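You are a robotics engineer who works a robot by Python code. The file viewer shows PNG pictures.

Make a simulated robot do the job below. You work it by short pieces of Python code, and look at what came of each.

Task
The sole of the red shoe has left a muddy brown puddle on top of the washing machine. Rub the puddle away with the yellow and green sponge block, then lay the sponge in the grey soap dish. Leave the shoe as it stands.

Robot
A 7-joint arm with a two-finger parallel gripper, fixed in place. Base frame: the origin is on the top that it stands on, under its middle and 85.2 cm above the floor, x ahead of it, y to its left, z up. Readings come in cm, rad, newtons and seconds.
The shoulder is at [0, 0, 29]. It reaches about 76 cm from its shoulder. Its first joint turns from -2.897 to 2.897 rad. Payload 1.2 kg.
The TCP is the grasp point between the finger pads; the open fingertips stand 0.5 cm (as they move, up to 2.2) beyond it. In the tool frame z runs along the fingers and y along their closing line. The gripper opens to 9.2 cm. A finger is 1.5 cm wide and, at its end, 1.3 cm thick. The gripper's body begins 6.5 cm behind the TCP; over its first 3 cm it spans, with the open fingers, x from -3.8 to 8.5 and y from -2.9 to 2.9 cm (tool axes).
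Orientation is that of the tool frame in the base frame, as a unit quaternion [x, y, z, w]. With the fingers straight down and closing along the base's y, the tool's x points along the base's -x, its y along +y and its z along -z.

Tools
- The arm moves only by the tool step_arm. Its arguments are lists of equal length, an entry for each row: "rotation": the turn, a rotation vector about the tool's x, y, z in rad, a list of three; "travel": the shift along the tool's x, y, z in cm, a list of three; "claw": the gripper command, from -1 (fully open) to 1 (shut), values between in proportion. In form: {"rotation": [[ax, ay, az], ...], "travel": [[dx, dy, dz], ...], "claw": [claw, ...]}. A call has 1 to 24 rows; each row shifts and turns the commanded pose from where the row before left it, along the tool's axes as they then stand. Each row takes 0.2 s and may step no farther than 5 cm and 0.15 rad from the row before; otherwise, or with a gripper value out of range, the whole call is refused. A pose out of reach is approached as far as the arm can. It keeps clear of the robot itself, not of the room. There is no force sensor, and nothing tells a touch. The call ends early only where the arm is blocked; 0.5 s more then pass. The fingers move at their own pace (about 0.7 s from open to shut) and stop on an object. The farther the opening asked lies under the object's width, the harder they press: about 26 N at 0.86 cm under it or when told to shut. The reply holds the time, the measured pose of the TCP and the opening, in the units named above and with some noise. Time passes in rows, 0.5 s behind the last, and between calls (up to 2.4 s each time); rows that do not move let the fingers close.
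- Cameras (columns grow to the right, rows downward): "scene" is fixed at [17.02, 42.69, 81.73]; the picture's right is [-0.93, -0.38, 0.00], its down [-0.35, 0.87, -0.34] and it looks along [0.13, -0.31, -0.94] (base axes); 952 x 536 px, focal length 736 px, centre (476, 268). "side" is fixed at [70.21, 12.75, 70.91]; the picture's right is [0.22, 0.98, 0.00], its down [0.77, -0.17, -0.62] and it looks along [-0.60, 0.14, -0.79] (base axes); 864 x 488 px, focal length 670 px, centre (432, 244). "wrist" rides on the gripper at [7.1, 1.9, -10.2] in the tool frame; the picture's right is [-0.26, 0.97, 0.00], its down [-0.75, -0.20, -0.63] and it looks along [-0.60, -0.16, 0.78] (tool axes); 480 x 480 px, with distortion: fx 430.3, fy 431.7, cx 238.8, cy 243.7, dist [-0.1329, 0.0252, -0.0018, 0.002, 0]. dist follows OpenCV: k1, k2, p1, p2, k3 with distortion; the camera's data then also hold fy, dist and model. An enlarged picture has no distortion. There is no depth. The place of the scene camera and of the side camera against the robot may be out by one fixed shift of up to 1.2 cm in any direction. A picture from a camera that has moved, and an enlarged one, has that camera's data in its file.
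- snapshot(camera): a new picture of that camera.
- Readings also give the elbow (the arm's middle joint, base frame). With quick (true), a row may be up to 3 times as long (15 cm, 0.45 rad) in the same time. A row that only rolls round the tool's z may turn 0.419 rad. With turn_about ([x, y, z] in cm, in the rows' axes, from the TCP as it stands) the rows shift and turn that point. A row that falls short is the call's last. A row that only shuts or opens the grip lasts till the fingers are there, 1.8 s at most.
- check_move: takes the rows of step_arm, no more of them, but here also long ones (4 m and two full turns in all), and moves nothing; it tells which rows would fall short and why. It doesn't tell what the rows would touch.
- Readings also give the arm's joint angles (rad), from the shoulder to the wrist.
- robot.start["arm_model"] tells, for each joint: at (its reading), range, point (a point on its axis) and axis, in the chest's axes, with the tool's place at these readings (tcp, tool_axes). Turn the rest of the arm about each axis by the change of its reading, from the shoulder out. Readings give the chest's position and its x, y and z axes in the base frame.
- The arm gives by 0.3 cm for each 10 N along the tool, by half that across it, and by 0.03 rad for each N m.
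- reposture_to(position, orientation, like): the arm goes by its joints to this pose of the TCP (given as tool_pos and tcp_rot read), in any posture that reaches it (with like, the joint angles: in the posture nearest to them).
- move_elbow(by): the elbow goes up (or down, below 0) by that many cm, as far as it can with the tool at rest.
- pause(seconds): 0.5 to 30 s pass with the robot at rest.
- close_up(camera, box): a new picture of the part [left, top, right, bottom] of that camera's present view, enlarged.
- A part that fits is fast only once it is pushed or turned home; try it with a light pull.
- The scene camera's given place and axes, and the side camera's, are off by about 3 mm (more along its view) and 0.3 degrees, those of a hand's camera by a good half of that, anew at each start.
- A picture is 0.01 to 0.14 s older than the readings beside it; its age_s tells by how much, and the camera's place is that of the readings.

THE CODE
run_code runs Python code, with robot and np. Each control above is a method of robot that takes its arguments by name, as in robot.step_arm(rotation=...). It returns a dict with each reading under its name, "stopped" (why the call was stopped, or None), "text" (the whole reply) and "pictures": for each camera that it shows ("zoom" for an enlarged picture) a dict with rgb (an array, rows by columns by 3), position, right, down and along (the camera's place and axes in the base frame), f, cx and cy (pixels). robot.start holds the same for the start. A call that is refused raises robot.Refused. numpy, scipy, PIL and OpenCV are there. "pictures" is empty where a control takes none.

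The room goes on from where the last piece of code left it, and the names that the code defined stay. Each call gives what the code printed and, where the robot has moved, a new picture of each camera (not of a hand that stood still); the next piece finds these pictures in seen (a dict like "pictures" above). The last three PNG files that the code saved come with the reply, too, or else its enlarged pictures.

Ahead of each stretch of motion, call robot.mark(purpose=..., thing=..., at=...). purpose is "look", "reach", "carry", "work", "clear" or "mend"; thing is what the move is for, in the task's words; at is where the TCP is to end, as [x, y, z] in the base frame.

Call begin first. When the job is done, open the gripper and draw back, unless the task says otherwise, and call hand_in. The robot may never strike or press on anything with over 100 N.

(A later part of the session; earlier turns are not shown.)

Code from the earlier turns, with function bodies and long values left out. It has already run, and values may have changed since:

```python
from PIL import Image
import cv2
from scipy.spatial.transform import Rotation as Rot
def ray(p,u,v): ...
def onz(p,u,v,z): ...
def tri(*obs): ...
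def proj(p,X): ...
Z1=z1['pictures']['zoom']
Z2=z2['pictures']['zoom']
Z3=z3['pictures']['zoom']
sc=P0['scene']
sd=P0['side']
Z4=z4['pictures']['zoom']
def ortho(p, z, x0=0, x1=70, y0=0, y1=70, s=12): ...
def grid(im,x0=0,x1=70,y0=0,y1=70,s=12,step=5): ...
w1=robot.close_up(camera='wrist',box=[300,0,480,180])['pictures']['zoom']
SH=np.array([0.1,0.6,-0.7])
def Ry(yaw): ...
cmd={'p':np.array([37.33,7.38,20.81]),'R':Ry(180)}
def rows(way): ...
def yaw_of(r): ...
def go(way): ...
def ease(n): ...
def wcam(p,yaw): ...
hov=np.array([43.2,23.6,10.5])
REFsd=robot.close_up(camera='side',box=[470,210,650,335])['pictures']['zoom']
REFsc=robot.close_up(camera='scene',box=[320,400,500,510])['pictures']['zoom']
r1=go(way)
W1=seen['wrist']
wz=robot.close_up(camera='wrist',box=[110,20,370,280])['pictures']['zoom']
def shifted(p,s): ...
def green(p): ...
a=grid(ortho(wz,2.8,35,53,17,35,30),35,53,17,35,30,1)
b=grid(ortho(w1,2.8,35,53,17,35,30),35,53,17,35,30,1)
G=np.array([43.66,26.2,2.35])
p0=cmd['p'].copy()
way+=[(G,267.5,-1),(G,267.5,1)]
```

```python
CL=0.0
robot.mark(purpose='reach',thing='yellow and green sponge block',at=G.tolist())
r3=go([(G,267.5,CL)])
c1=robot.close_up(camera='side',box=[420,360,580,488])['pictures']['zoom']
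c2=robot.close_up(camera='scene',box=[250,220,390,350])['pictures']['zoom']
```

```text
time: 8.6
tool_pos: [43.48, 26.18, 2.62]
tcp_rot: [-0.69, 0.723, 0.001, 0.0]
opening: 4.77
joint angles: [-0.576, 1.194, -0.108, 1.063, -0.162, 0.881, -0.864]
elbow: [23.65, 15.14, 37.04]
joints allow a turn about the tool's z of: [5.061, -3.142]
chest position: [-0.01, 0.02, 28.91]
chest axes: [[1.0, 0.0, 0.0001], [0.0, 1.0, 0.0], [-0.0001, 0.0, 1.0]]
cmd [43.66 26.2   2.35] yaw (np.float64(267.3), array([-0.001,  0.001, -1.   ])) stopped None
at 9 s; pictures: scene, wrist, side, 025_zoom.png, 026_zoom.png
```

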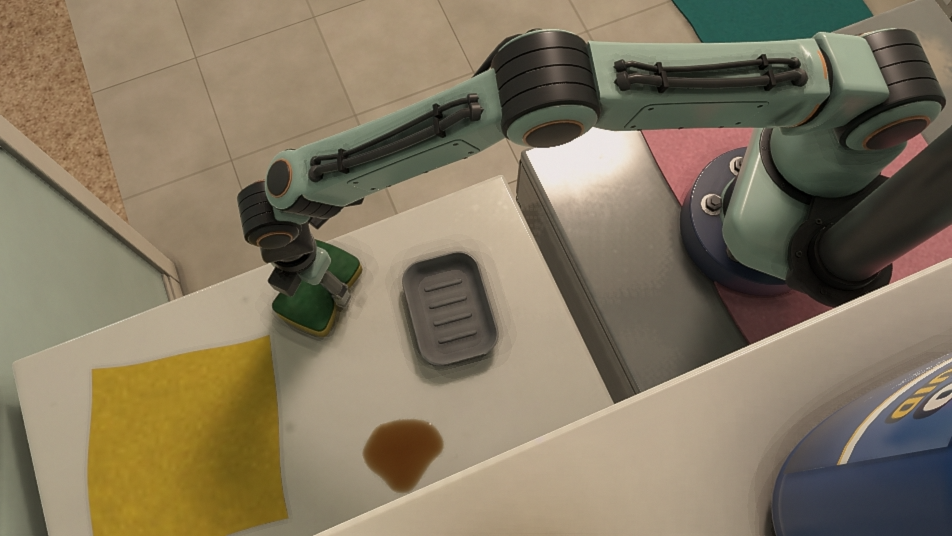

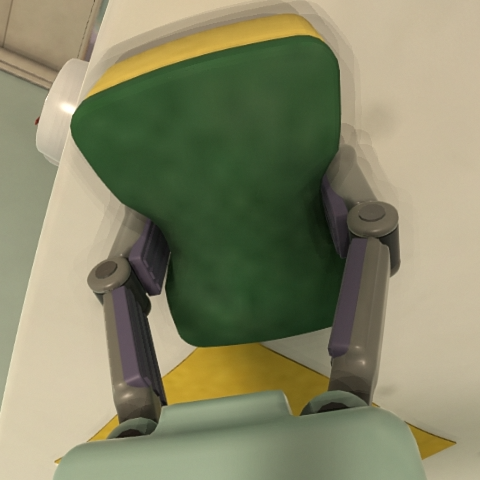

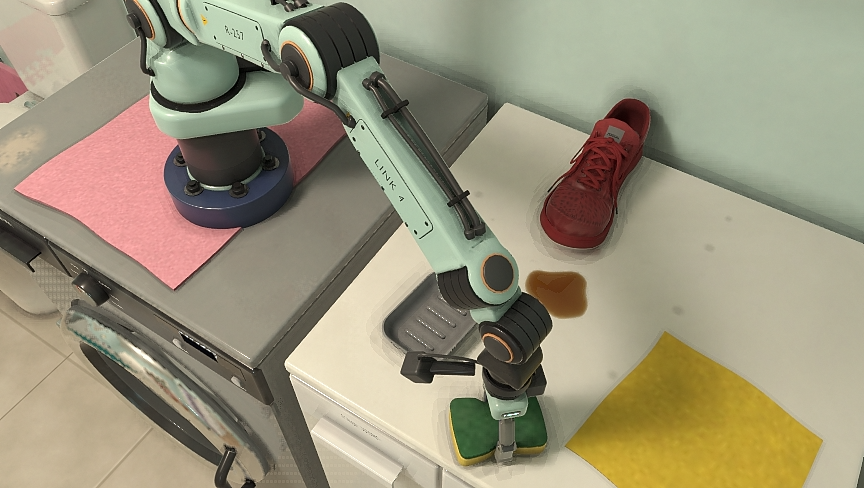

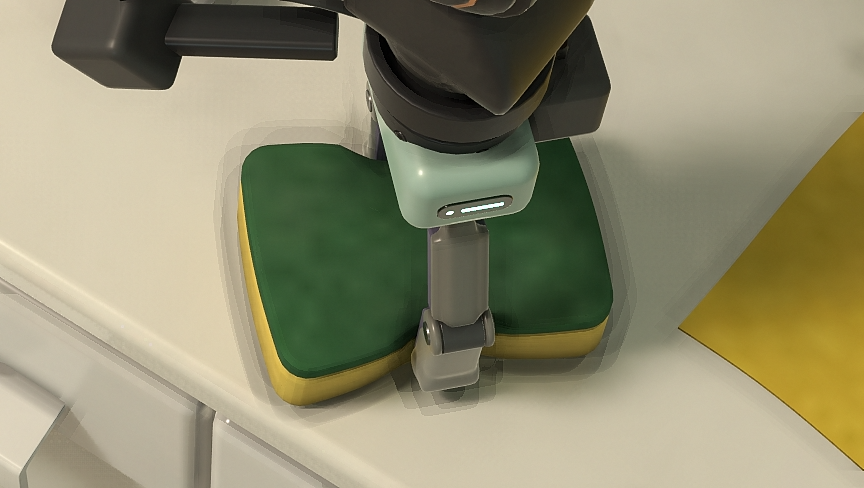

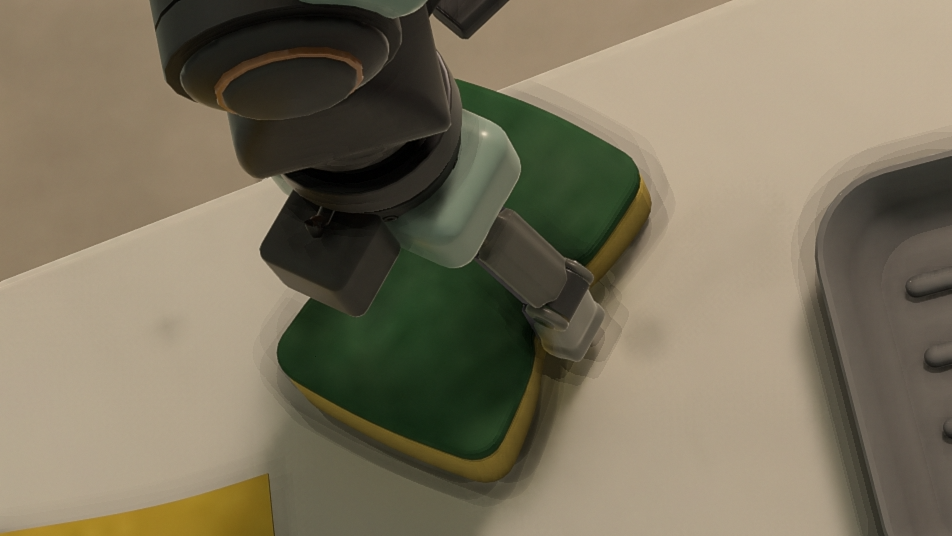

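```python
SHsd=np.array([-0.1,0.4,-0.7]);SHsc=np.array([0.1,0.95,-0.7]);ZT=-0.2
def brown(p,thr=0.80):
    im=cv2.GaussianBlur(p['rgb'],(5,5),0).astype(float)
    m=((im[...,2]/im[...,0]<0.68)&(im[...,1]/im[...,0]>0.5)&(im[...,1]/im[...,0]<0.9)&(im[...,0]>50)).astype('u1')
    return max(cv2.findContours(m,cv2.RETR_EXTERNAL,cv2.CHAIN_APPROX_NONE)[0],key=cv2.contourArea)[:,0].astype(float)
psd=np.array([onz(shifted(REFsd,SHsd),u,v,ZT+.1)[:2] for u,v in brown(REFsd)[::6]])
psc=np.array([onz(shifted(REFsc,SHsc),u,v,ZT+.1)[:2] for u,v in brown(REFsc)[::6]])
print(psd.min(0),psd.max(0),psc.min(0),psc.max(0))
toe=[(354,35),(362,70),(385,100),(410,127),(445,143),(500,155),(550,153),(590,137),(615,105),(635,60)]
def toepts(h): return np.array([onz(shifted(REFsd,SHsd),u,v,ZT+h)[:2] for u,v in toe])
for an in (140,150,155,160,165,170,175):
    n=np.array([np.cos(np.radians(an)),np.sin(np.radians(an))]);t=np.array([n[1],-n[0]])
    print(an,'puddle n',(psd@n).min().round(2),(psd@n).max().round(2),'t',(psd@t).min().round(2),(psd@t).max().round(2),'gap',[round((toepts(h)@n).min()-(psd@n).max(),2) for h in(0.5,1,2,3)])
box=(12,42,14,52,22)
def px(q):return (int((q[0]-box[0])*box[4]),int((box[3]-q[1])*box[4]))
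a=grid(ortho(shifted(sd,SHsd),ZT,*box),*box);b=grid(ortho(shifted(sc,SHsc),ZT,*box),*box)
for im in(a,b):
    for q in psd:cv2.circle(im,px(q),1,(0,255,0),-1)
    for q in psc:cv2.circle(im,px(q),1,(255,255,0),-1)
    for q in toepts(2):cv2.circle(im,px(q),3,(255,0,255),-1)
Image.fromarray(np.hstack([a,b])).save('o.png')
for q,y in(([37,32,6],305),([36,33,6],315),([35,34,6],320),([34,35,5.5],325),([33,36,5],330),([31,37.5,5],338)):
    print(q,y,[proj(wcam(q,y),X).round() for X in([22.6,43,1.5],[21,41,1.5],[23,45.5,1.5],[25.5,42.5,0],[23.7,37,0])])
```

```text
[23.77357015 35.23268925] [31.57818401 43.07725193] [23.55388232 35.25653663] [31.47985975 43.22810075]
140 puddle n 0.34 7.93 t 43.34 51.67 gap [np.float64(2.85), np.float64(2.45), np.float64(1.65), np.float64(0.85)]
150 puddle n -8.14 -0.65 t 43.38 51.44 gap [np.float64(3.32), np.float64(2.91), np.float64(2.1), np.float64(1.29)]
155 puddle n -12.33 -4.94 t 42.86 50.78 gap [np.float64(3.39), np.float64(2.99), np.float64(2.18), np.float64(1.37)]
160 puddle n -16.45 -9.15 t 42.0 49.75 gap [np.float64(3.35), np.float64(2.95), np.float64(2.15), np.float64(1.36)]
165 puddle n -20.45 -13.25 t 40.8 48.56 gap [np.float64(3.24), np.float64(2.85), np.float64(2.07), np.float64(1.3)]
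170 puddle n -24.3 -16.9 t 39.27 47.08 gap [np.float64(2.76), np.float64(2.38), np.float64(1.63), np.float64(0.88)]
175 puddle n -28.0 -20.42 t 37.4 45.24 gap [np.float64(2.11), np.float64(1.75), np.float64(1.03), np.float64(0.31)]
[37, 32, 6] 305 [array([399., 381.]), array([440., 367.]), array([372., 401.]), array([358., 348.]), array([436., 295.])]
[36, 33, 6] 315 [array([349., 383.]), array([390., 373.]), array([319., 401.]), array([313., 345.]), array([398., 300.])]
[35, 34, 6] 320 [array([325., 375.]), array([368., 368.]), array([293., 392.]), array([290., 334.]), array([380., 291.])]
[34, 35, 5.5] 325 [array([304., 373.]), array([349., 367.]), array([269., 389.]), array([271., 327.]), array([368., 288.])]
[33, 36, 5] 330 [array([285., 369.]), array([333., 365.]), array([247., 384.]), array([254., 318.]), array([360., 282.])]
[31, 37.5, 5] 338 [array([254., 342.]), array([304., 343.]), array([211., 356.]), array([227., 285.]), array([344., 255.])]
at 9 s; pictures: o.png
```

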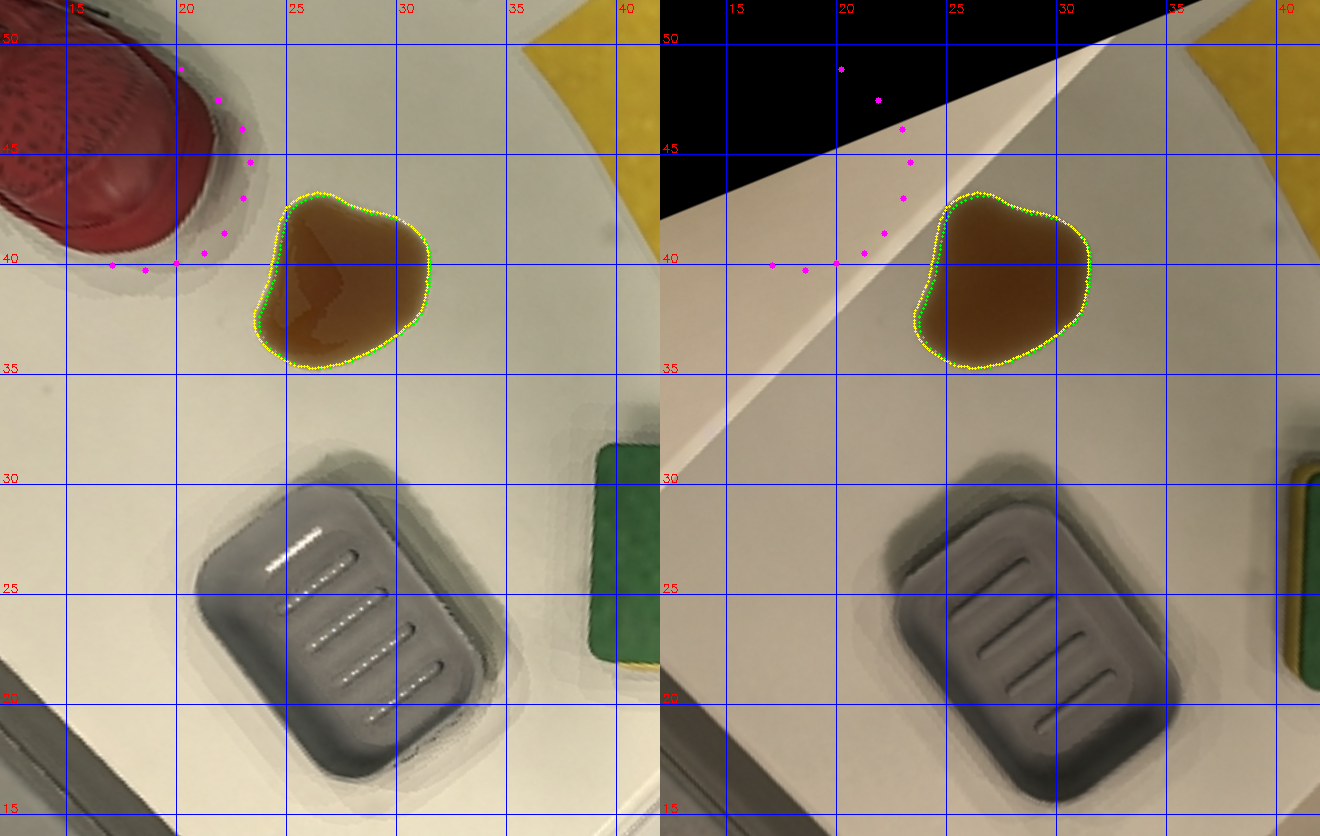

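```python
M=np.array([33.6,35.6,5.8]);p0=cmd['p'].copy()
way=[]
n=11
for i in range(1,n+1):
    u=i/n
    zs=min(1,u/0.4);zs=zs*zs*(3-2*zs)
    h=np.clip((u-0.1)/0.9,0,1);h=0.4*h+0.6*h*h*(3-2*h)
    way.append(([p0[0]+(M[0]-p0[0])*h,p0[1]+(M[1]-p0[1])*h,p0[2]+(M[2]-p0[2])*zs],267.5+(327-267.5)*h,CL))
a,_,_=rows(way);print(np.abs(a['rotation']).max())
robot.mark(purpose='carry',thing='yellow and green sponge block',at=M.tolist())
r4=go(way)
t1=robot.close_up(camera='wrist',box=[200,240,400,440])['pictures']['zoom']
c1=robot.close_up(camera='side',box=[450,200,690,400])['pictures']['zoom']
```

```text
0.13526
time: 11.3
tool_pos: [33.59, 35.52, 5.82]
tcp_rot: [0.959, -0.284, 0.0, 0.0]
opening: 4.77
joint angles: [-0.935, 1.066, -0.297, 1.23, -0.386, 0.824, -1.487]
elbow: [16.62, 20.8, 40.46]
joints allow a turn about the tool's z of: [5.76, -2.269]
chest position: [-0.01, 0.02, 28.91]
chest axes: [[1.0, 0.0, 0.0], [0.0, 1.0, 0.0], [0.0, 0.0, 1.0]]
cmd [33.6 35.6  5.8] yaw (np.float64(327.0), array([ 0., -0., -1.])) stopped None
at 11 s; pictures: scene, wrist, side, 029_zoom.png, 030_zoom.png
```

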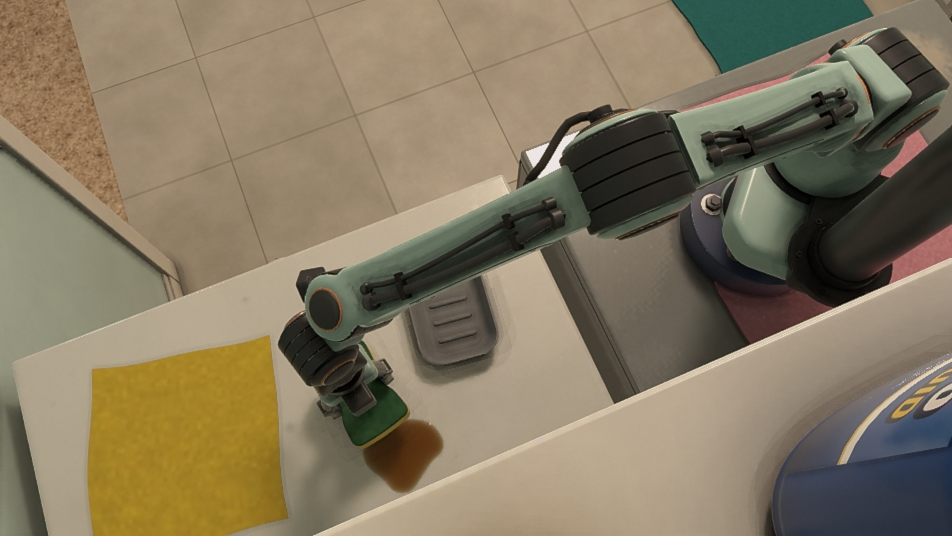

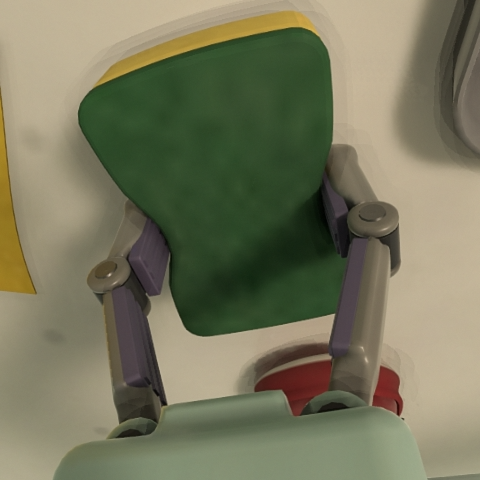

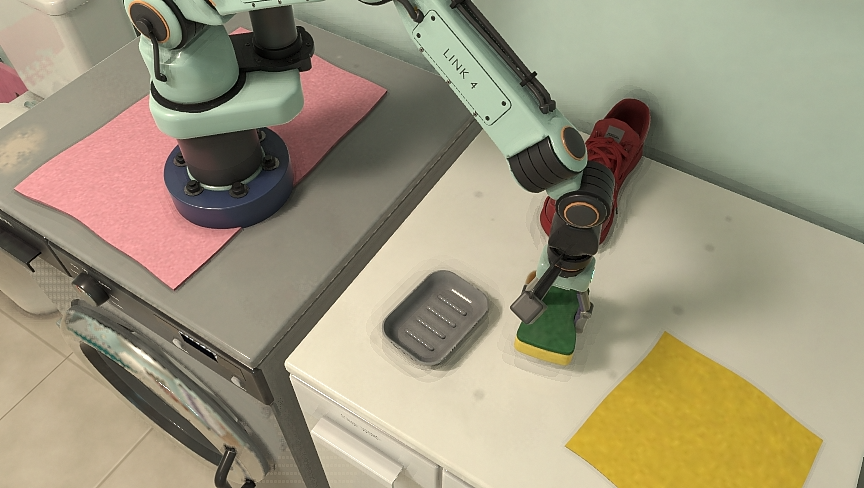

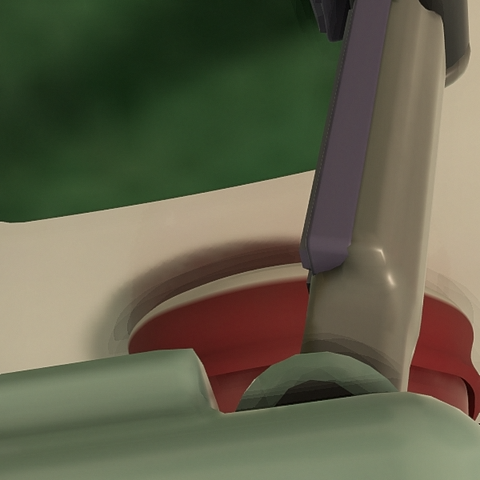

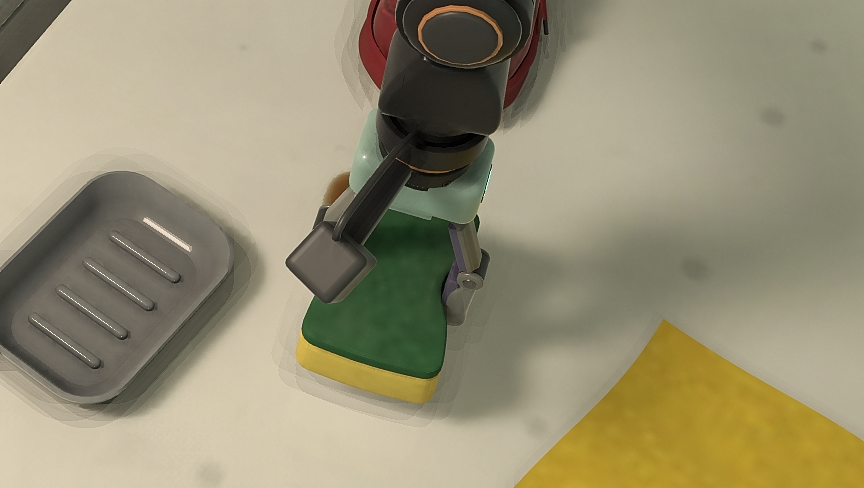

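```python
W4=seen['wrist']
edge=[(130,345),(145,325),(185,303),(230,287),(270,279),(305,277),(425,293),(460,308),(474,325)]   # red/white line
for h in(0.5,1,1.5,2,2.5,3):
    A=np.array([onz(t1,u,v,ZT+h)[:2] for u,v in edge])
    toe2=[(385,97),(410,123),(445,138),(500,150),(550,149),(590,134),(615,105)]
    B=np.array([onz(shifted(REFsd,SHsd),u,v,ZT+h)[:2] for u,v in toe2])
    n=np.array([np.cos(np.radians(150)),np.sin(np.radians(150))]);n2=np.array([np.cos(np.radians(162)),np.sin(np.radians(162))])
    print(h,(A@n).min().round(2),(B@n).min().round(2),'n162',(A@n2).min().round(2),(B@n2).min().round(2))
print('puddle',(psc@n2).max(),(psc@n2).min())
print('cloth corner2 by wrist',[onz(W4,36,293,z).round(2) for z in(-.2,0,.2)],onz(shifted(sd,SHsd),665,331,0).round(2),onz(shifted(sc,SHsc),288,518,0).round(2))
def inhand(r,W):
    R=Rot.from_quat(r['tcp_rot']).as_matrix();p=np.array(r['tool_pos']);c=green(W)
    out=[]
    for dz in(0,0.2,0.4,0.6):
        X=np.array([R.T@(onz(W,u,v,p[2]+dz)-p) for u,v in c]);near=X[X[:,0]>2.5]
        out.append((dz,X[:,0].min().round(2),X[:,0].max().round(2),near[:,1].min().round(2),near[:,1].max().round(2)))
    return np.array(out)
print(inhand(r4,W4))
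if 'wrist' in r3['pictures']: print(inhand(r3,r3['pictures']['wrist']))
```

```text
0.5 3.93 2.88 n162 -6.29 -7.28
1 3.23 2.47 n162 -6.95 -7.68
1.5 2.53 2.06 n162 -7.61 -8.07
2 1.84 1.66 n162 -8.27 -8.47
2.5 1.14 1.25 n162 -8.94 -8.86
3 0.44 0.84 n162 -9.6 -9.26
puddle -10.563036973859568 -17.93379546931786
cloth corner2 by wrist [array([35.83, 50.1 , -0.2 ]), array([35.87, 49.85,  0.  ]), array([35.9 , 49.61,  0.2 ])] [35.86 49.72  0.  ] [35.75 49.83  0.  ]
[[ 0.   -4.95  4.81 -3.32  3.12]
 [ 0.2  -4.72  4.85 -3.22  3.1 ]
 [ 0.4  -4.49  4.89 -3.12  3.07]
 [ 0.6  -4.26  4.93 -3.02  3.05]]
at 11 s; pictures: none, as the robot has not moved
```

```python
nh=n2.copy();th=np.array([nh[1],-nh[0]]);YW=342;NC=-14.8;ZW=2.35
def P(t,z=ZW,n=None):
    q=(NC if n is None else n)*nh+t*th;return np.array([q[0],q[1],z])
def stroke(t0,t1,k=6,z=ZW,n=None):
    u=np.arange(1,k+1)/k;s=0.4*u+0.6*(1-np.cos(np.pi*u))/2
    return [(P(t0+(t1-t0)*x,z,n),YW,CL) for x in s]
S=P(42.2);p0=cmd['p'].copy();way=[]
for h,z in((.18,5.7),(.48,5.3),(.76,4.6),(.93,3.7),(1,2.9),(1,ZW)):
    way.append(([p0[0]+(S[0]-p0[0])*h,p0[1]+(S[1]-p0[1])*h,z],327+15*h,CL))
way+=stroke(42.2,51,7)
robot.mark(purpose='work',thing='muddy brown puddle',at=P(51).round(2).tolist())
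r5=go(way)
c1=robot.close_up(camera='side',box=[470,210,650,335])['pictures']['zoom']
c2=robot.close_up(camera='scene',box=[320,400,500,510])['pictures']['zoom']
```

```text
time: 14.4
tool_pos: [29.76, 43.76, 2.62]
tcp_rot: [0.988, -0.154, 0.002, 0.001]
opening: 4.76
joint angles: [-1.023, 1.3, -0.215, 0.838, -0.372, 0.977, -1.553]
elbow: [15.25, 24.17, 33.83]
joints allow a turn about the tool's z of: [5.76, -2.094]
chest position: [-0.01, 0.02, 28.91]
chest axes: [[1.0, 0.0, 0.0], [0.0, 1.0, 0.0001], [0.0, -0.0001, 1.0]]
cmd [29.84 43.93  2.35] yaw (np.float64(342.3), array([ 0.004, -0.003, -1.   ])) stopped None
at 14 s; pictures: scene, wrist, side, 033_zoom.png, 034_zoom.png
```

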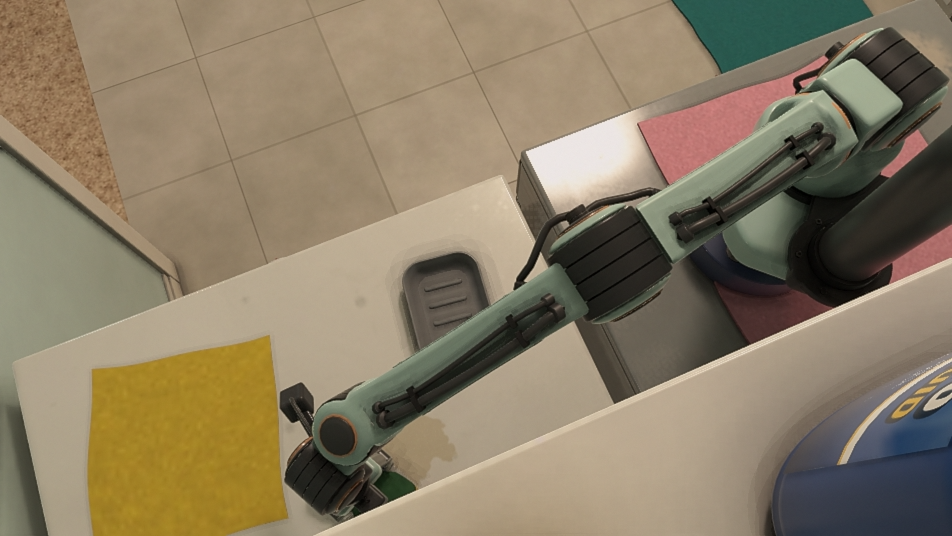

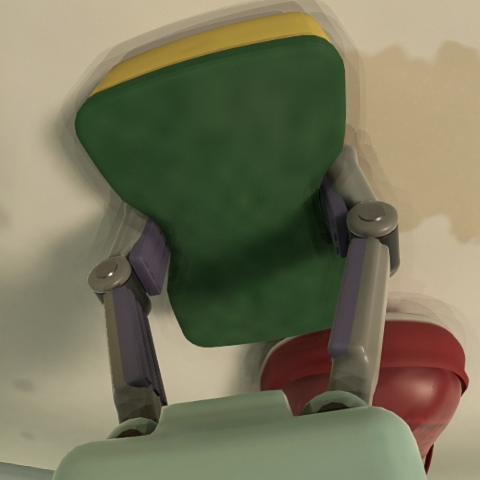

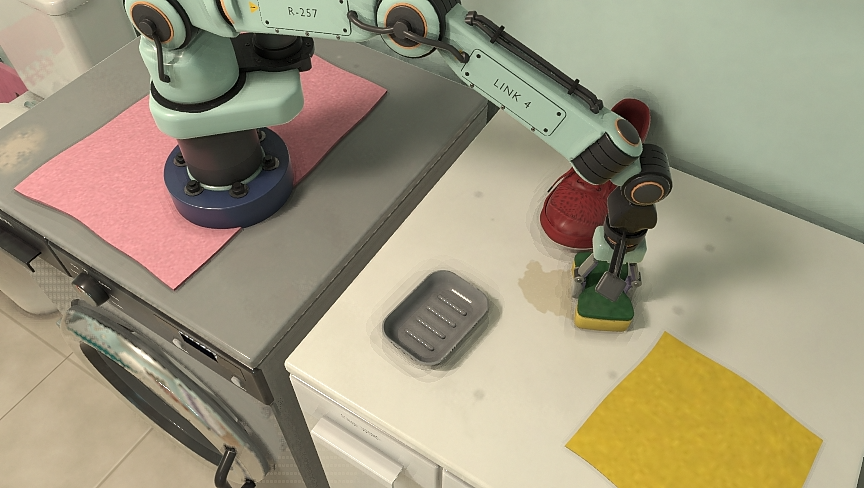

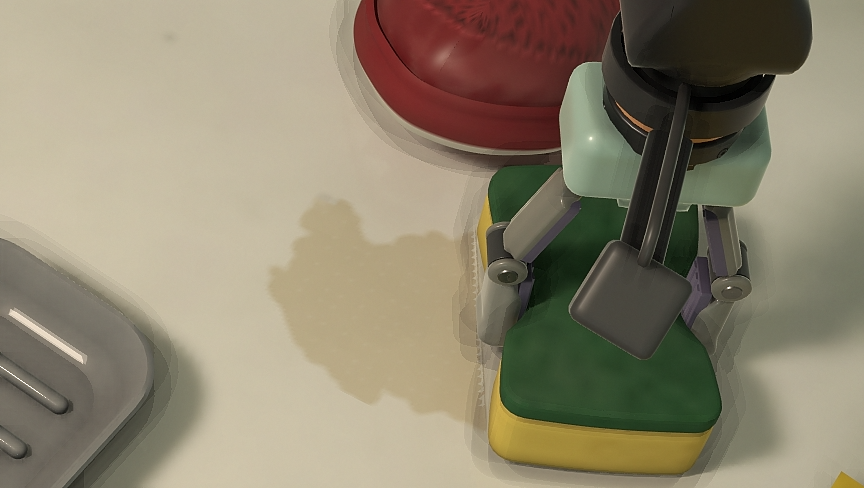

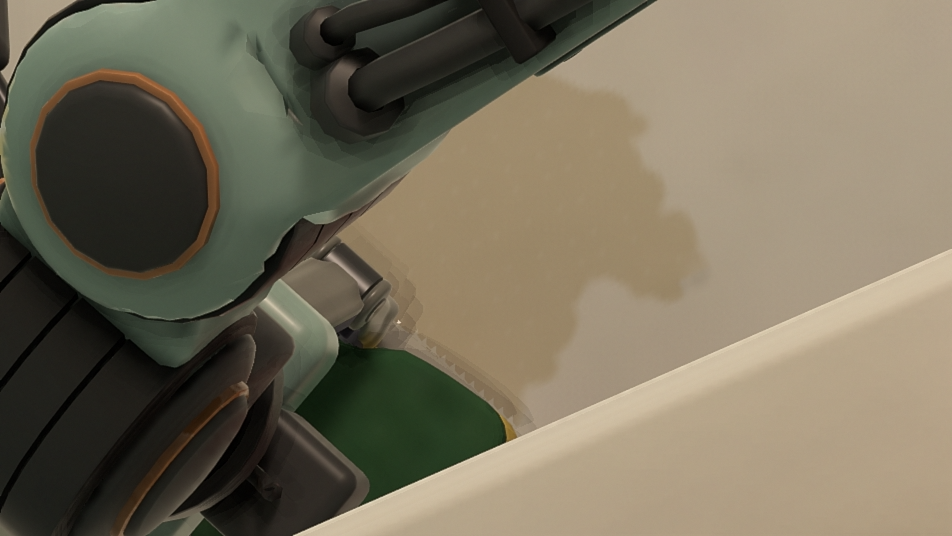

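```python
def ntmap(p,z=ZT,n0=-24,n1=-3,t0=34,t1=58,s=26):
    ts=np.arange(t0,t1,1/s);ns=np.arange(n1,n0,-1/s);T,N=np.meshgrid(ts,ns)
    D=np.stack([N*nh[0]+T*th[0],N*nh[1]+T*th[1],np.full_like(T,z)],-1)-p['position']
    zz=D@p['along'];x=D@p['right']/zz;y=D@p['down']/zz
    if p.get('dist') is not None and np.any(p['dist']):
        k1,k2,p1,p2,k3=p['dist'];r=x*x+y*y;f=1+k1*r+k2*r*r+k3*r**3
        x,y=np.where(r<1,x*f+2*p1*x*y+p2*(r+2*x*x),9),y*f+p1*(r+2*y*y)+2*p2*x*y
    im=cv2.remap(np.ascontiguousarray(p['rgb']),(p['cx']+p['f']*x).astype('f4'),(p['cy']+p.get('fy',p['f'])*y).astype('f4'),cv2.INTER_LINEAR)
    f=lambda q:(int((q@th-t0)*s),int((n1-q@nh)*s))
    for q in psc[::2]:cv2.circle(im,f(q),1,(255,255,0),-1)
    for q in toepts(2.3):cv2.circle(im,f(q),3,(255,0,255),-1)
    for q in dishrim:cv2.circle(im,f(q),2,(0,255,255),-1)
    for t in range(t0,t1,2):
        cv2.putText(im,str(t),(int((t-t0)*s),12),0,.4,(255,0,0),1)
        for n in range(n0,n1,2):cv2.circle(im,(int((t-t0)*s),int((n1-n)*s)),1,(0,0,255),-1)
    for n in range(n0,n1,2):cv2.putText(im,str(n),(2,int((n1-n)*s)),0,.4,(255,0,0),1)
    return im
# dish rim from both cameras
rim_sd=[(88,345),(95,322),(150,263),(205,207),(228,192),(255,190),(275,197),(320,224),(360,250),(374,272),(372,298),(310,368),(250,432),(225,446),(198,446),(175,437),(130,405),(96,372)]
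rim_sc=[(399,85),(404,63),(420,46),(460,35),(505,26),(530,28),(550,45),(575,115),(596,185),(594,207),(580,231),(530,247),(485,258),(462,256),(440,238),(418,160)]
for h in(1.5,2,2.5,3):
    for nm,p,r_ in(('sd',shifted(Z3,SHsd),rim_sd),('sc',shifted(Z4,SHsc),rim_sc)):
        pts=np.array([onz(p,u,v,ZT+h)[:2] for u,v in r_],'f4');(cx,cy),(w,hh),an=cv2.minAreaRect(pts);print(h,nm,np.round([cx,cy,w,hh,an],2))
dishrim=np.array([onz(shifted(Z3,SHsd),u,v,ZT+2.2)[:2] for u,v in rim_sd])
Image.fromarray(np.hstack([ntmap(shifted(c1,SHsd)),ntmap(shifted(c2,SHsc)),ntmap(seen['wrist'])])).save('o.png')
```

```text
1.5 sd [28.37 23.03  8.95 12.63 38.48]
1.5 sc [28.8  22.65  8.94 12.71 37.81]
2 sd [28.67 22.96  8.88 12.54 38.48]
2 sc [28.72 22.78  8.88 12.63 37.81]
2.5 sd [28.97 22.89  8.82 12.45 38.48]
2.5 sc [28.65 22.92  8.83 12.55 37.81]
3 sd [29.28 22.82  8.75 12.36 38.48]
3 sc [28.58 23.05  8.77 12.47 37.81]
at 14 s; pictures: o.png
```

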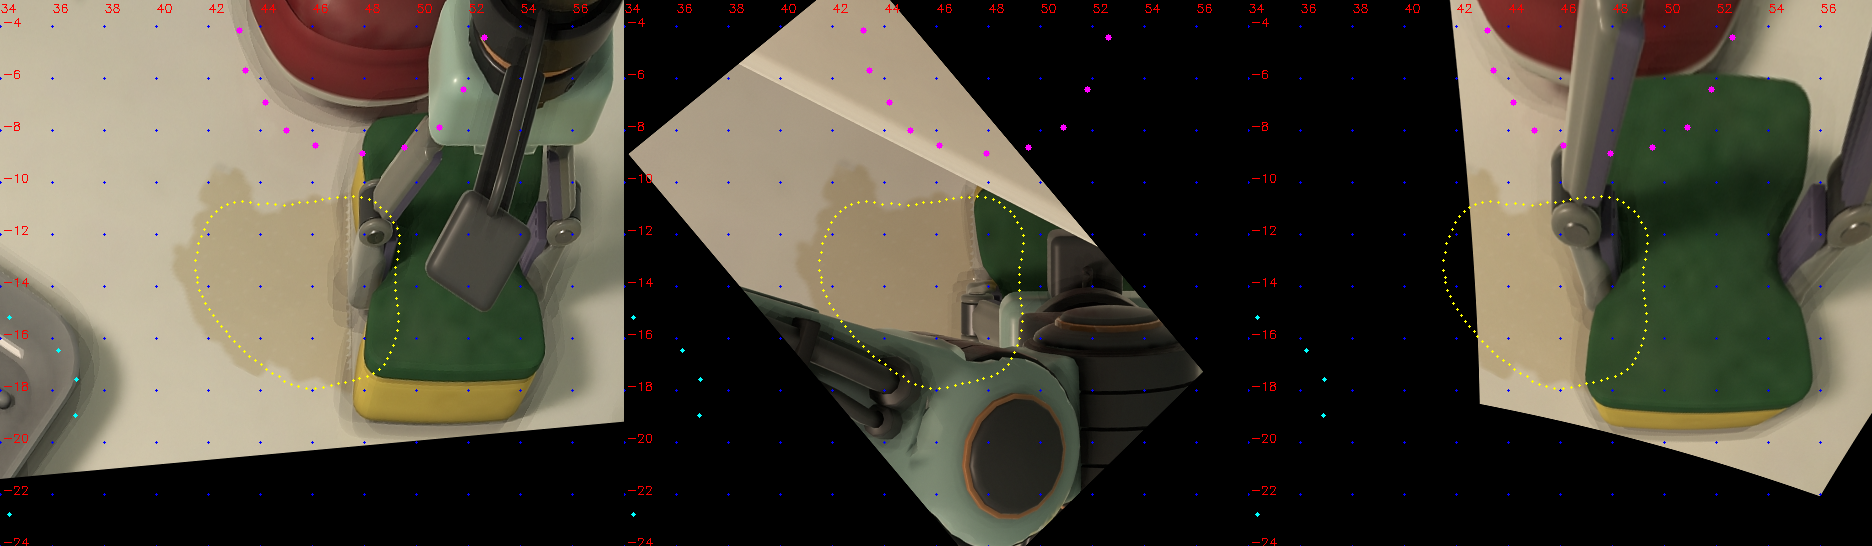

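```python
def nof(t): return float(np.interp(t,[41.3,42,43,44.2,60],[-13.7,-13.95,-14.4,-14.7,-14.7]))
def stroke2(t0,t1,k=7,z=ZW):
    u=np.arange(1,k+1)/k;s=0.3*u+0.7*(1-np.cos(np.pi*u))/2
    return [(P(t,z,nof(t)),YW,CL) for t in t0+(t1-t0)*s]
way=stroke2(51,41.3)+[(P(41.3,ZW,-13.65),YW,CL)]+stroke2(41.3,52)
robot.mark(purpose='work',thing='muddy brown puddle',at=way[-1][0].round(2).tolist())
r6=go(way)
c1=robot.close_up(camera='side',box=[470,210,650,335])['pictures']['zoom']
c2=robot.close_up(camera='scene',box=[320,400,500,510])['pictures']['zoom']
```

```text
time: 18.0
tool_pos: [29.84, 44.78, 2.51]
tcp_rot: [0.988, -0.155, 0.001, 0.001]
opening: 4.76
joint angles: [-1.011, 1.356, -0.187, 0.712, -0.368, 1.049, -1.536]
elbow: [16.09, 24.33, 32.47]
joints allow a turn about the tool's z of: [5.585, -1.92]
chest position: [-0.01, 0.02, 28.91]
chest axes: [[1.0, 0.0, 0.0], [0.0, 1.0, 0.0001], [0.0, -0.0001, 1.0]]
cmd [30.05 44.91  2.35] yaw (np.float64(342.2), array([ 0.002, -0.002, -1.   ])) stopped None
at 18 s; pictures: scene, wrist, side, 037_zoom.png, 038_zoom.png
```

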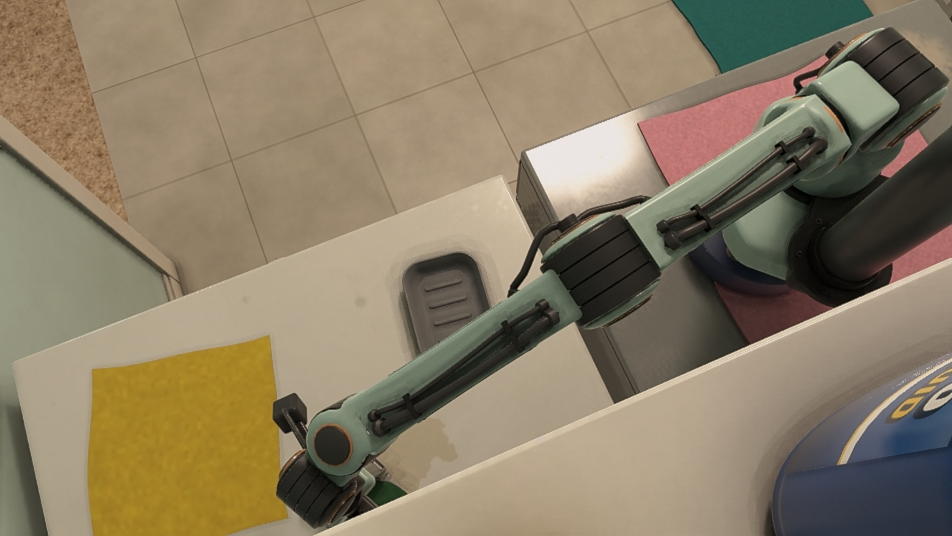

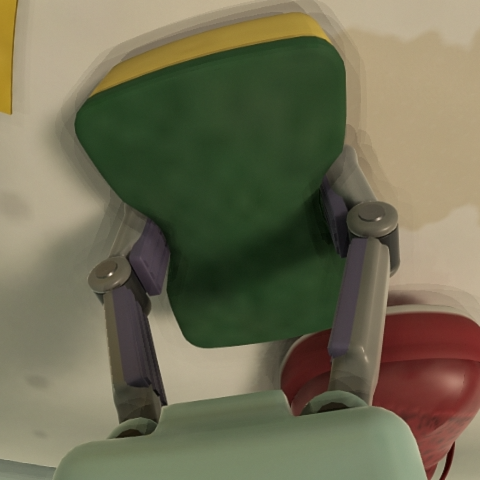

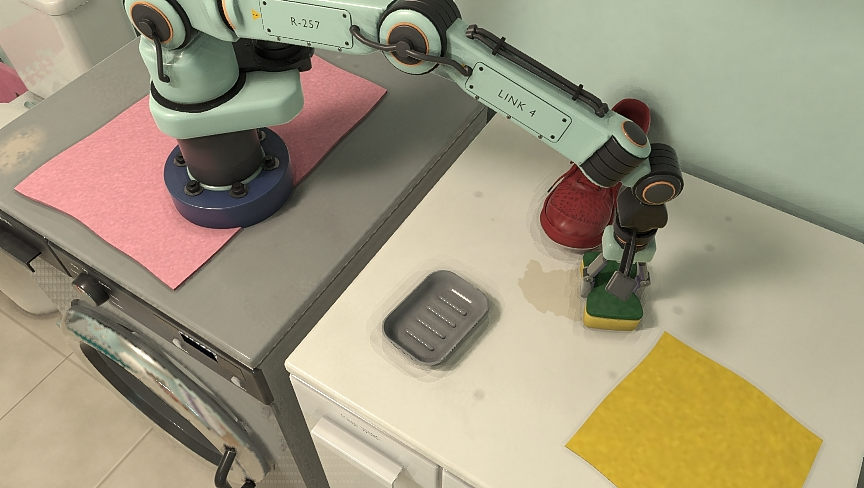

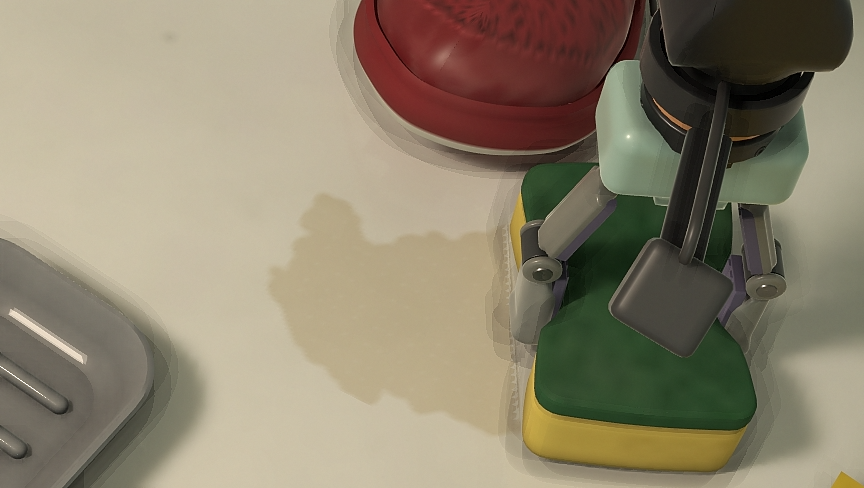

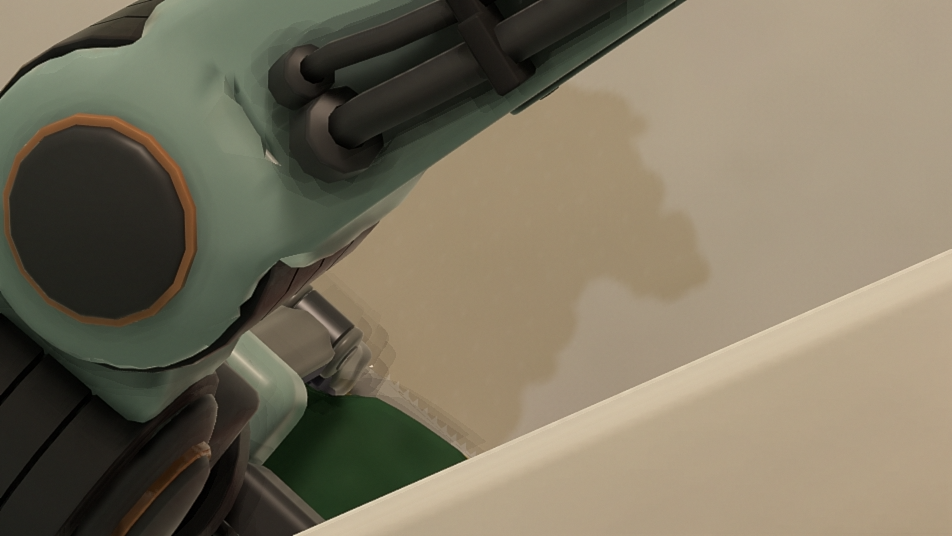

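```python
import os,glob
print(sorted(os.listdir('.')))
def contrast(im,ref=None):
    im=np.asarray(im)[...,:3].astype(float)
    m=lambda u,v,r=8:im[v-r:v+r,u-r:u+r].mean((0,1))
    out=(m(250,230)+m(270,370)+m(400,205))/3
    return [(m(u,v)/out).round(3).tolist() for u,v in((325,215),(295,280),(350,290),(420,290),(370,370),(440,380))]
for f in('033_zoom.png','037_zoom.png'):
    if os.path.exists(f):print(f,contrast(Image.open(f)))
print(contrast(REFsd['rgb']))
def rr(r):
    im=r['pictures']['side']['rgb'].astype(float);m=lambda u,v,k=3:im[v-k:v+k,u-k:u+k].mean((0,1))
    return (m(545,285,6)/((m(520,255)+m(524,308)+m(555,254,2))/3)).round(3)
for r in(r5,r6):
    if 'side' in r['pictures']:print(rr(r))
c3=robot.close_up(camera='wrist',box=[300,0,480,260])['pictures']['zoom']
c4=robot.close_up(camera='side',box=[510,245,650,340])['pictures']['zoom']
```

```text
['.link', '.mark', '.new', '.shown', 'g1.png', 'g2.png', 'now.json', 'o.png', 'pics', 'printed.txt', 'wz.png']
[[1.001, 1.003, 1.007], [0.915, 0.891, 0.844], [0.471, 0.276, 0.106], [0.449, 0.259, 0.121], [0.549, 0.404, 0.235], [0.479, 0.32, 0.179]]
at 18 s; pictures: 040_zoom.png, 041_zoom.png
```

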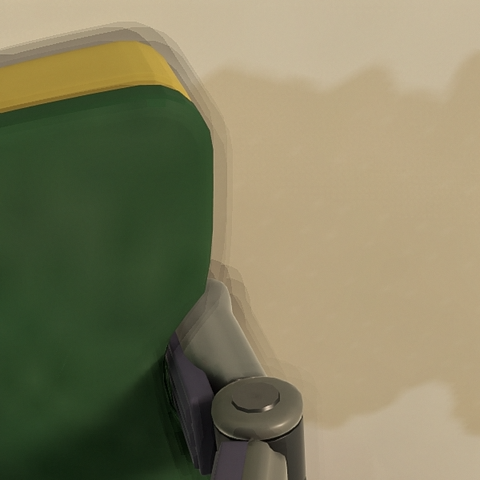

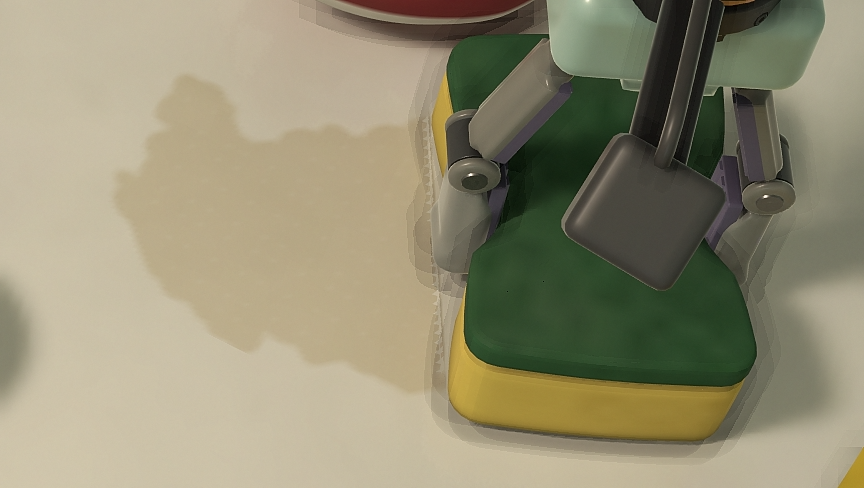

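```python
print(sorted(os.listdir('pics')))
print(r5['pictures'].keys())
for f in sorted(glob.glob('pics/*zoom*.png')):
    if '033' in f or '037' in f: print(f,contrast(Image.open(f)))
print('now',contrast(c1['rgb']))
```

```text
['000_scene.json', '000_scene.png', '000_side.json', '000_side.png', '000_wrist.json', '000_wrist.png', '001_scene.json', '001_scene.png', '001_side.json', '001_side.png', '001_wrist.json', '001_wrist.png', '002_zoom.json', '002_zoom.png', '003_zoom.json', '003_zoom.png', '004_zoom.json', '004_zoom.png', '005_zoom.json', '005_zoom.png', '006_zoom.json', '006_zoom.png', '007_zoom.json', '007_zoom.png', '008_zoom.json', '008_zoom.png', '009_zoom.json', '009_zoom.png', '010_zoom.json', '010_zoom.png', '011_zoom.json', '011_zoom.png', '014_scene.json', '014_scene.png', '014_side.json', '014_side.png', '014_wrist.json', '014_wrist.png', '015_zoom.json', '015_zoom.png', '016_zoom.json', '016_zoom.png', '018_scene.json', '018_scene.png', '018_side.json', '018_side.png', '018_wrist.json', '018_wrist.png', '019_zoom.json', '019_zoom.png', '021_zoom.json', '021_zoom.png', '022_zoom.json', '022_zoom.png', '023_scene.json', '023_scene.png', '023_side.json', '023_side.png', '023_wrist.json', '023_wrist.png', '025_zoom.json', '025_zoom.png', '026_zoom.json', '026_zoom.png', '027_scene.json', '027_scene.png', '027_side.json', '027_side.png', '027_wrist.json', '027_wrist.png', '029_zoom.json', '029_zoom.png', '030_zoom.json', '030_zoom.png', '031_scene.json', '031_scene.png', '031_side.json', '031_side.png', '031_wrist.json', '031_wrist.png', '033_zoom.json', '033_zoom.png', '034_zoom.json', '034_zoom.png', '035_scene.json', '035_scene.png', '035_side.json', '035_side.png', '035_wrist.json', '035_wrist.png', '037_zoom.json', '037_zoom.png', '038_zoom.json', '038_zoom.png',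 '039_scene.json', '039_scene.png', '039_side.json', '039_side.png', '039_wrist.json', '039_wrist.png', '040_zoom.json', '040_zoom.png', '041_zoom.json', '041_zoom.png']
dict_keys([])
pics/033_zoom.png [[0.918, 0.89, 0.813], [0.93, 0.904, 0.822], [0.919, 0.888, 0.806], [0.904, 0.871, 0.786], [0.939, 0.911, 0.83], [0.929, 0.893, 0.804]]
pics/037_zoom.png [[0.93, 0.905, 0.841], [0.945, 0.919, 0.854], [0.934, 0.909, 0.842], [0.923, 0.894, 0.826], [0.951, 0.927, 0.862], [0.947, 0.92, 0.849]]
now [[0.93, 0.905, 0.841], [0.945, 0.919, 0.854], [0.934, 0.909, 0.842], [0.923, 0.894, 0.826], [0.951, 0.927, 0.862], [0.947, 0.92, 0.849]]
at 18 s; pictures: none, as the robot has not moved
```

```python
r=robot.pause(seconds=3);print(r['text'])
c1=robot.close_up(camera='side',box=[470,210,650,335])['pictures']['zoom']
print(contrast(c1['rgb']))
```

```text
time: 21.0
tool_pos: [29.84, 44.79, 2.5]
tcp_rot: [0.988, -0.155, 0.001, 0.001]
opening: 4.76
joint angles: [-1.011, 1.356, -0.187, 0.712, -0.368, 1.049, -1.536]
elbow: [16.09, 24.33, 32.47]
chest position: [-0.01, 0.02, 28.91]
chest axes: [[1.0, 0.0, 0.0], [0.0, 1.0, 0.0001], [0.0, -0.0001, 1.0]]
[[0.939, 0.918, 0.864], [0.956, 0.935, 0.88], [0.945, 0.924, 0.867], [0.931, 0.906, 0.85], [0.962, 0.941, 0.887], [0.958, 0.933, 0.874]]
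at 21 s; pictures: scene, wrist, side, 043_zoom.png
```

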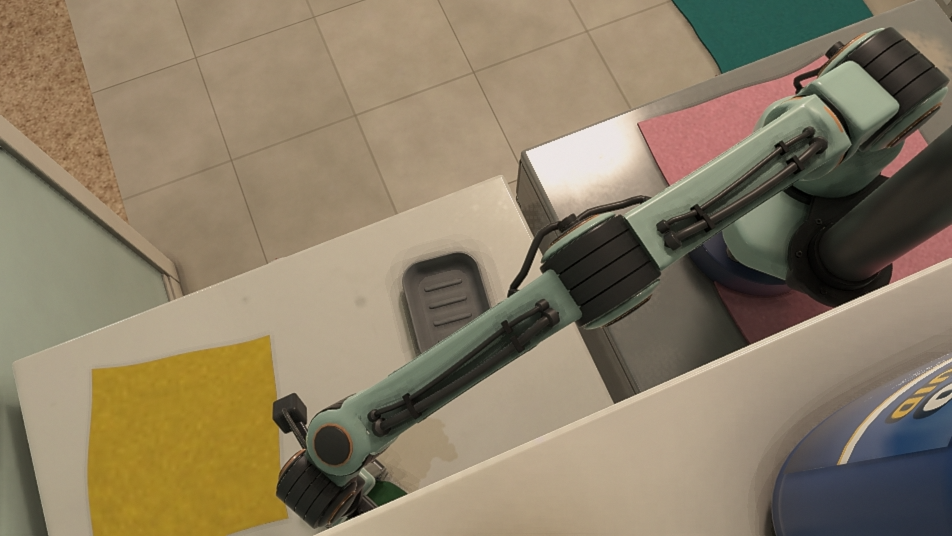

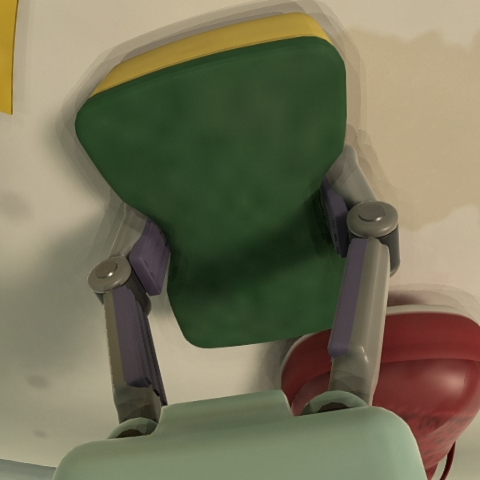

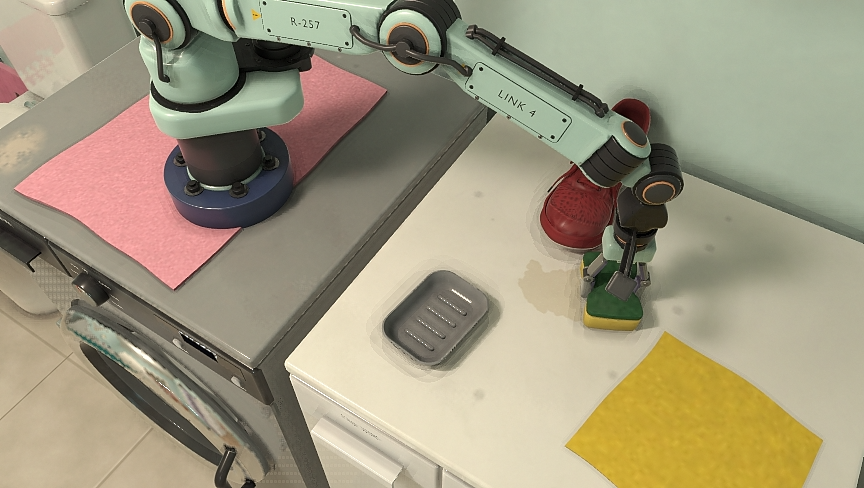

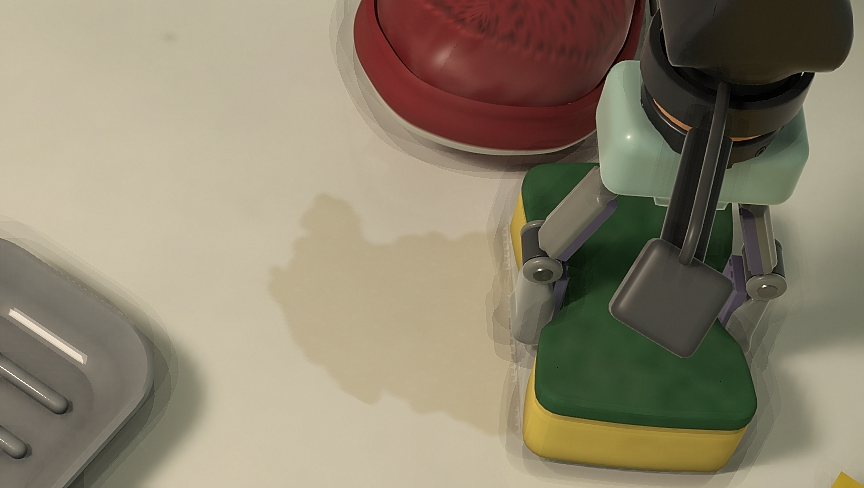

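```python
way=stroke2(52,41.6,8)
robot.mark(purpose='work',thing='muddy brown puddle',at=way[-1][0].round(2).tolist())
r7=go(way)
c1=robot.close_up(camera='side',box=[490,215,690,350])['pictures']['zoom']
c2=robot.close_up(camera='scene',box=[290,400,500,536])['pictures']['zoom']
```

```text
time: 23.1
tool_pos: [25.84, 35.39, 2.54]
tcp_rot: [0.988, -0.156, 0.002, -0.003]
opening: 4.76
joint angles: [-1.15, 1.023, -0.386, 1.536, -0.391, 0.572, -1.665]
elbow: [11.64, 23.49, 41.64]
joints allow a turn about the tool's z of: [5.585, -1.571]
chest position: [-0.01, 0.02, 28.91]
chest axes: [[1.0, 0.0, 0.0], [0.0, 1.0, 0.0001], [0.0, -0.0001, 1.0]]
cmd [25.99 35.3   2.35] yaw (np.float64(342.1), array([ 0.005,  0.005, -1.   ])) stopped None
at 23 s; pictures: scene, wrist, side, 046_zoom.png, 047_zoom.png
```

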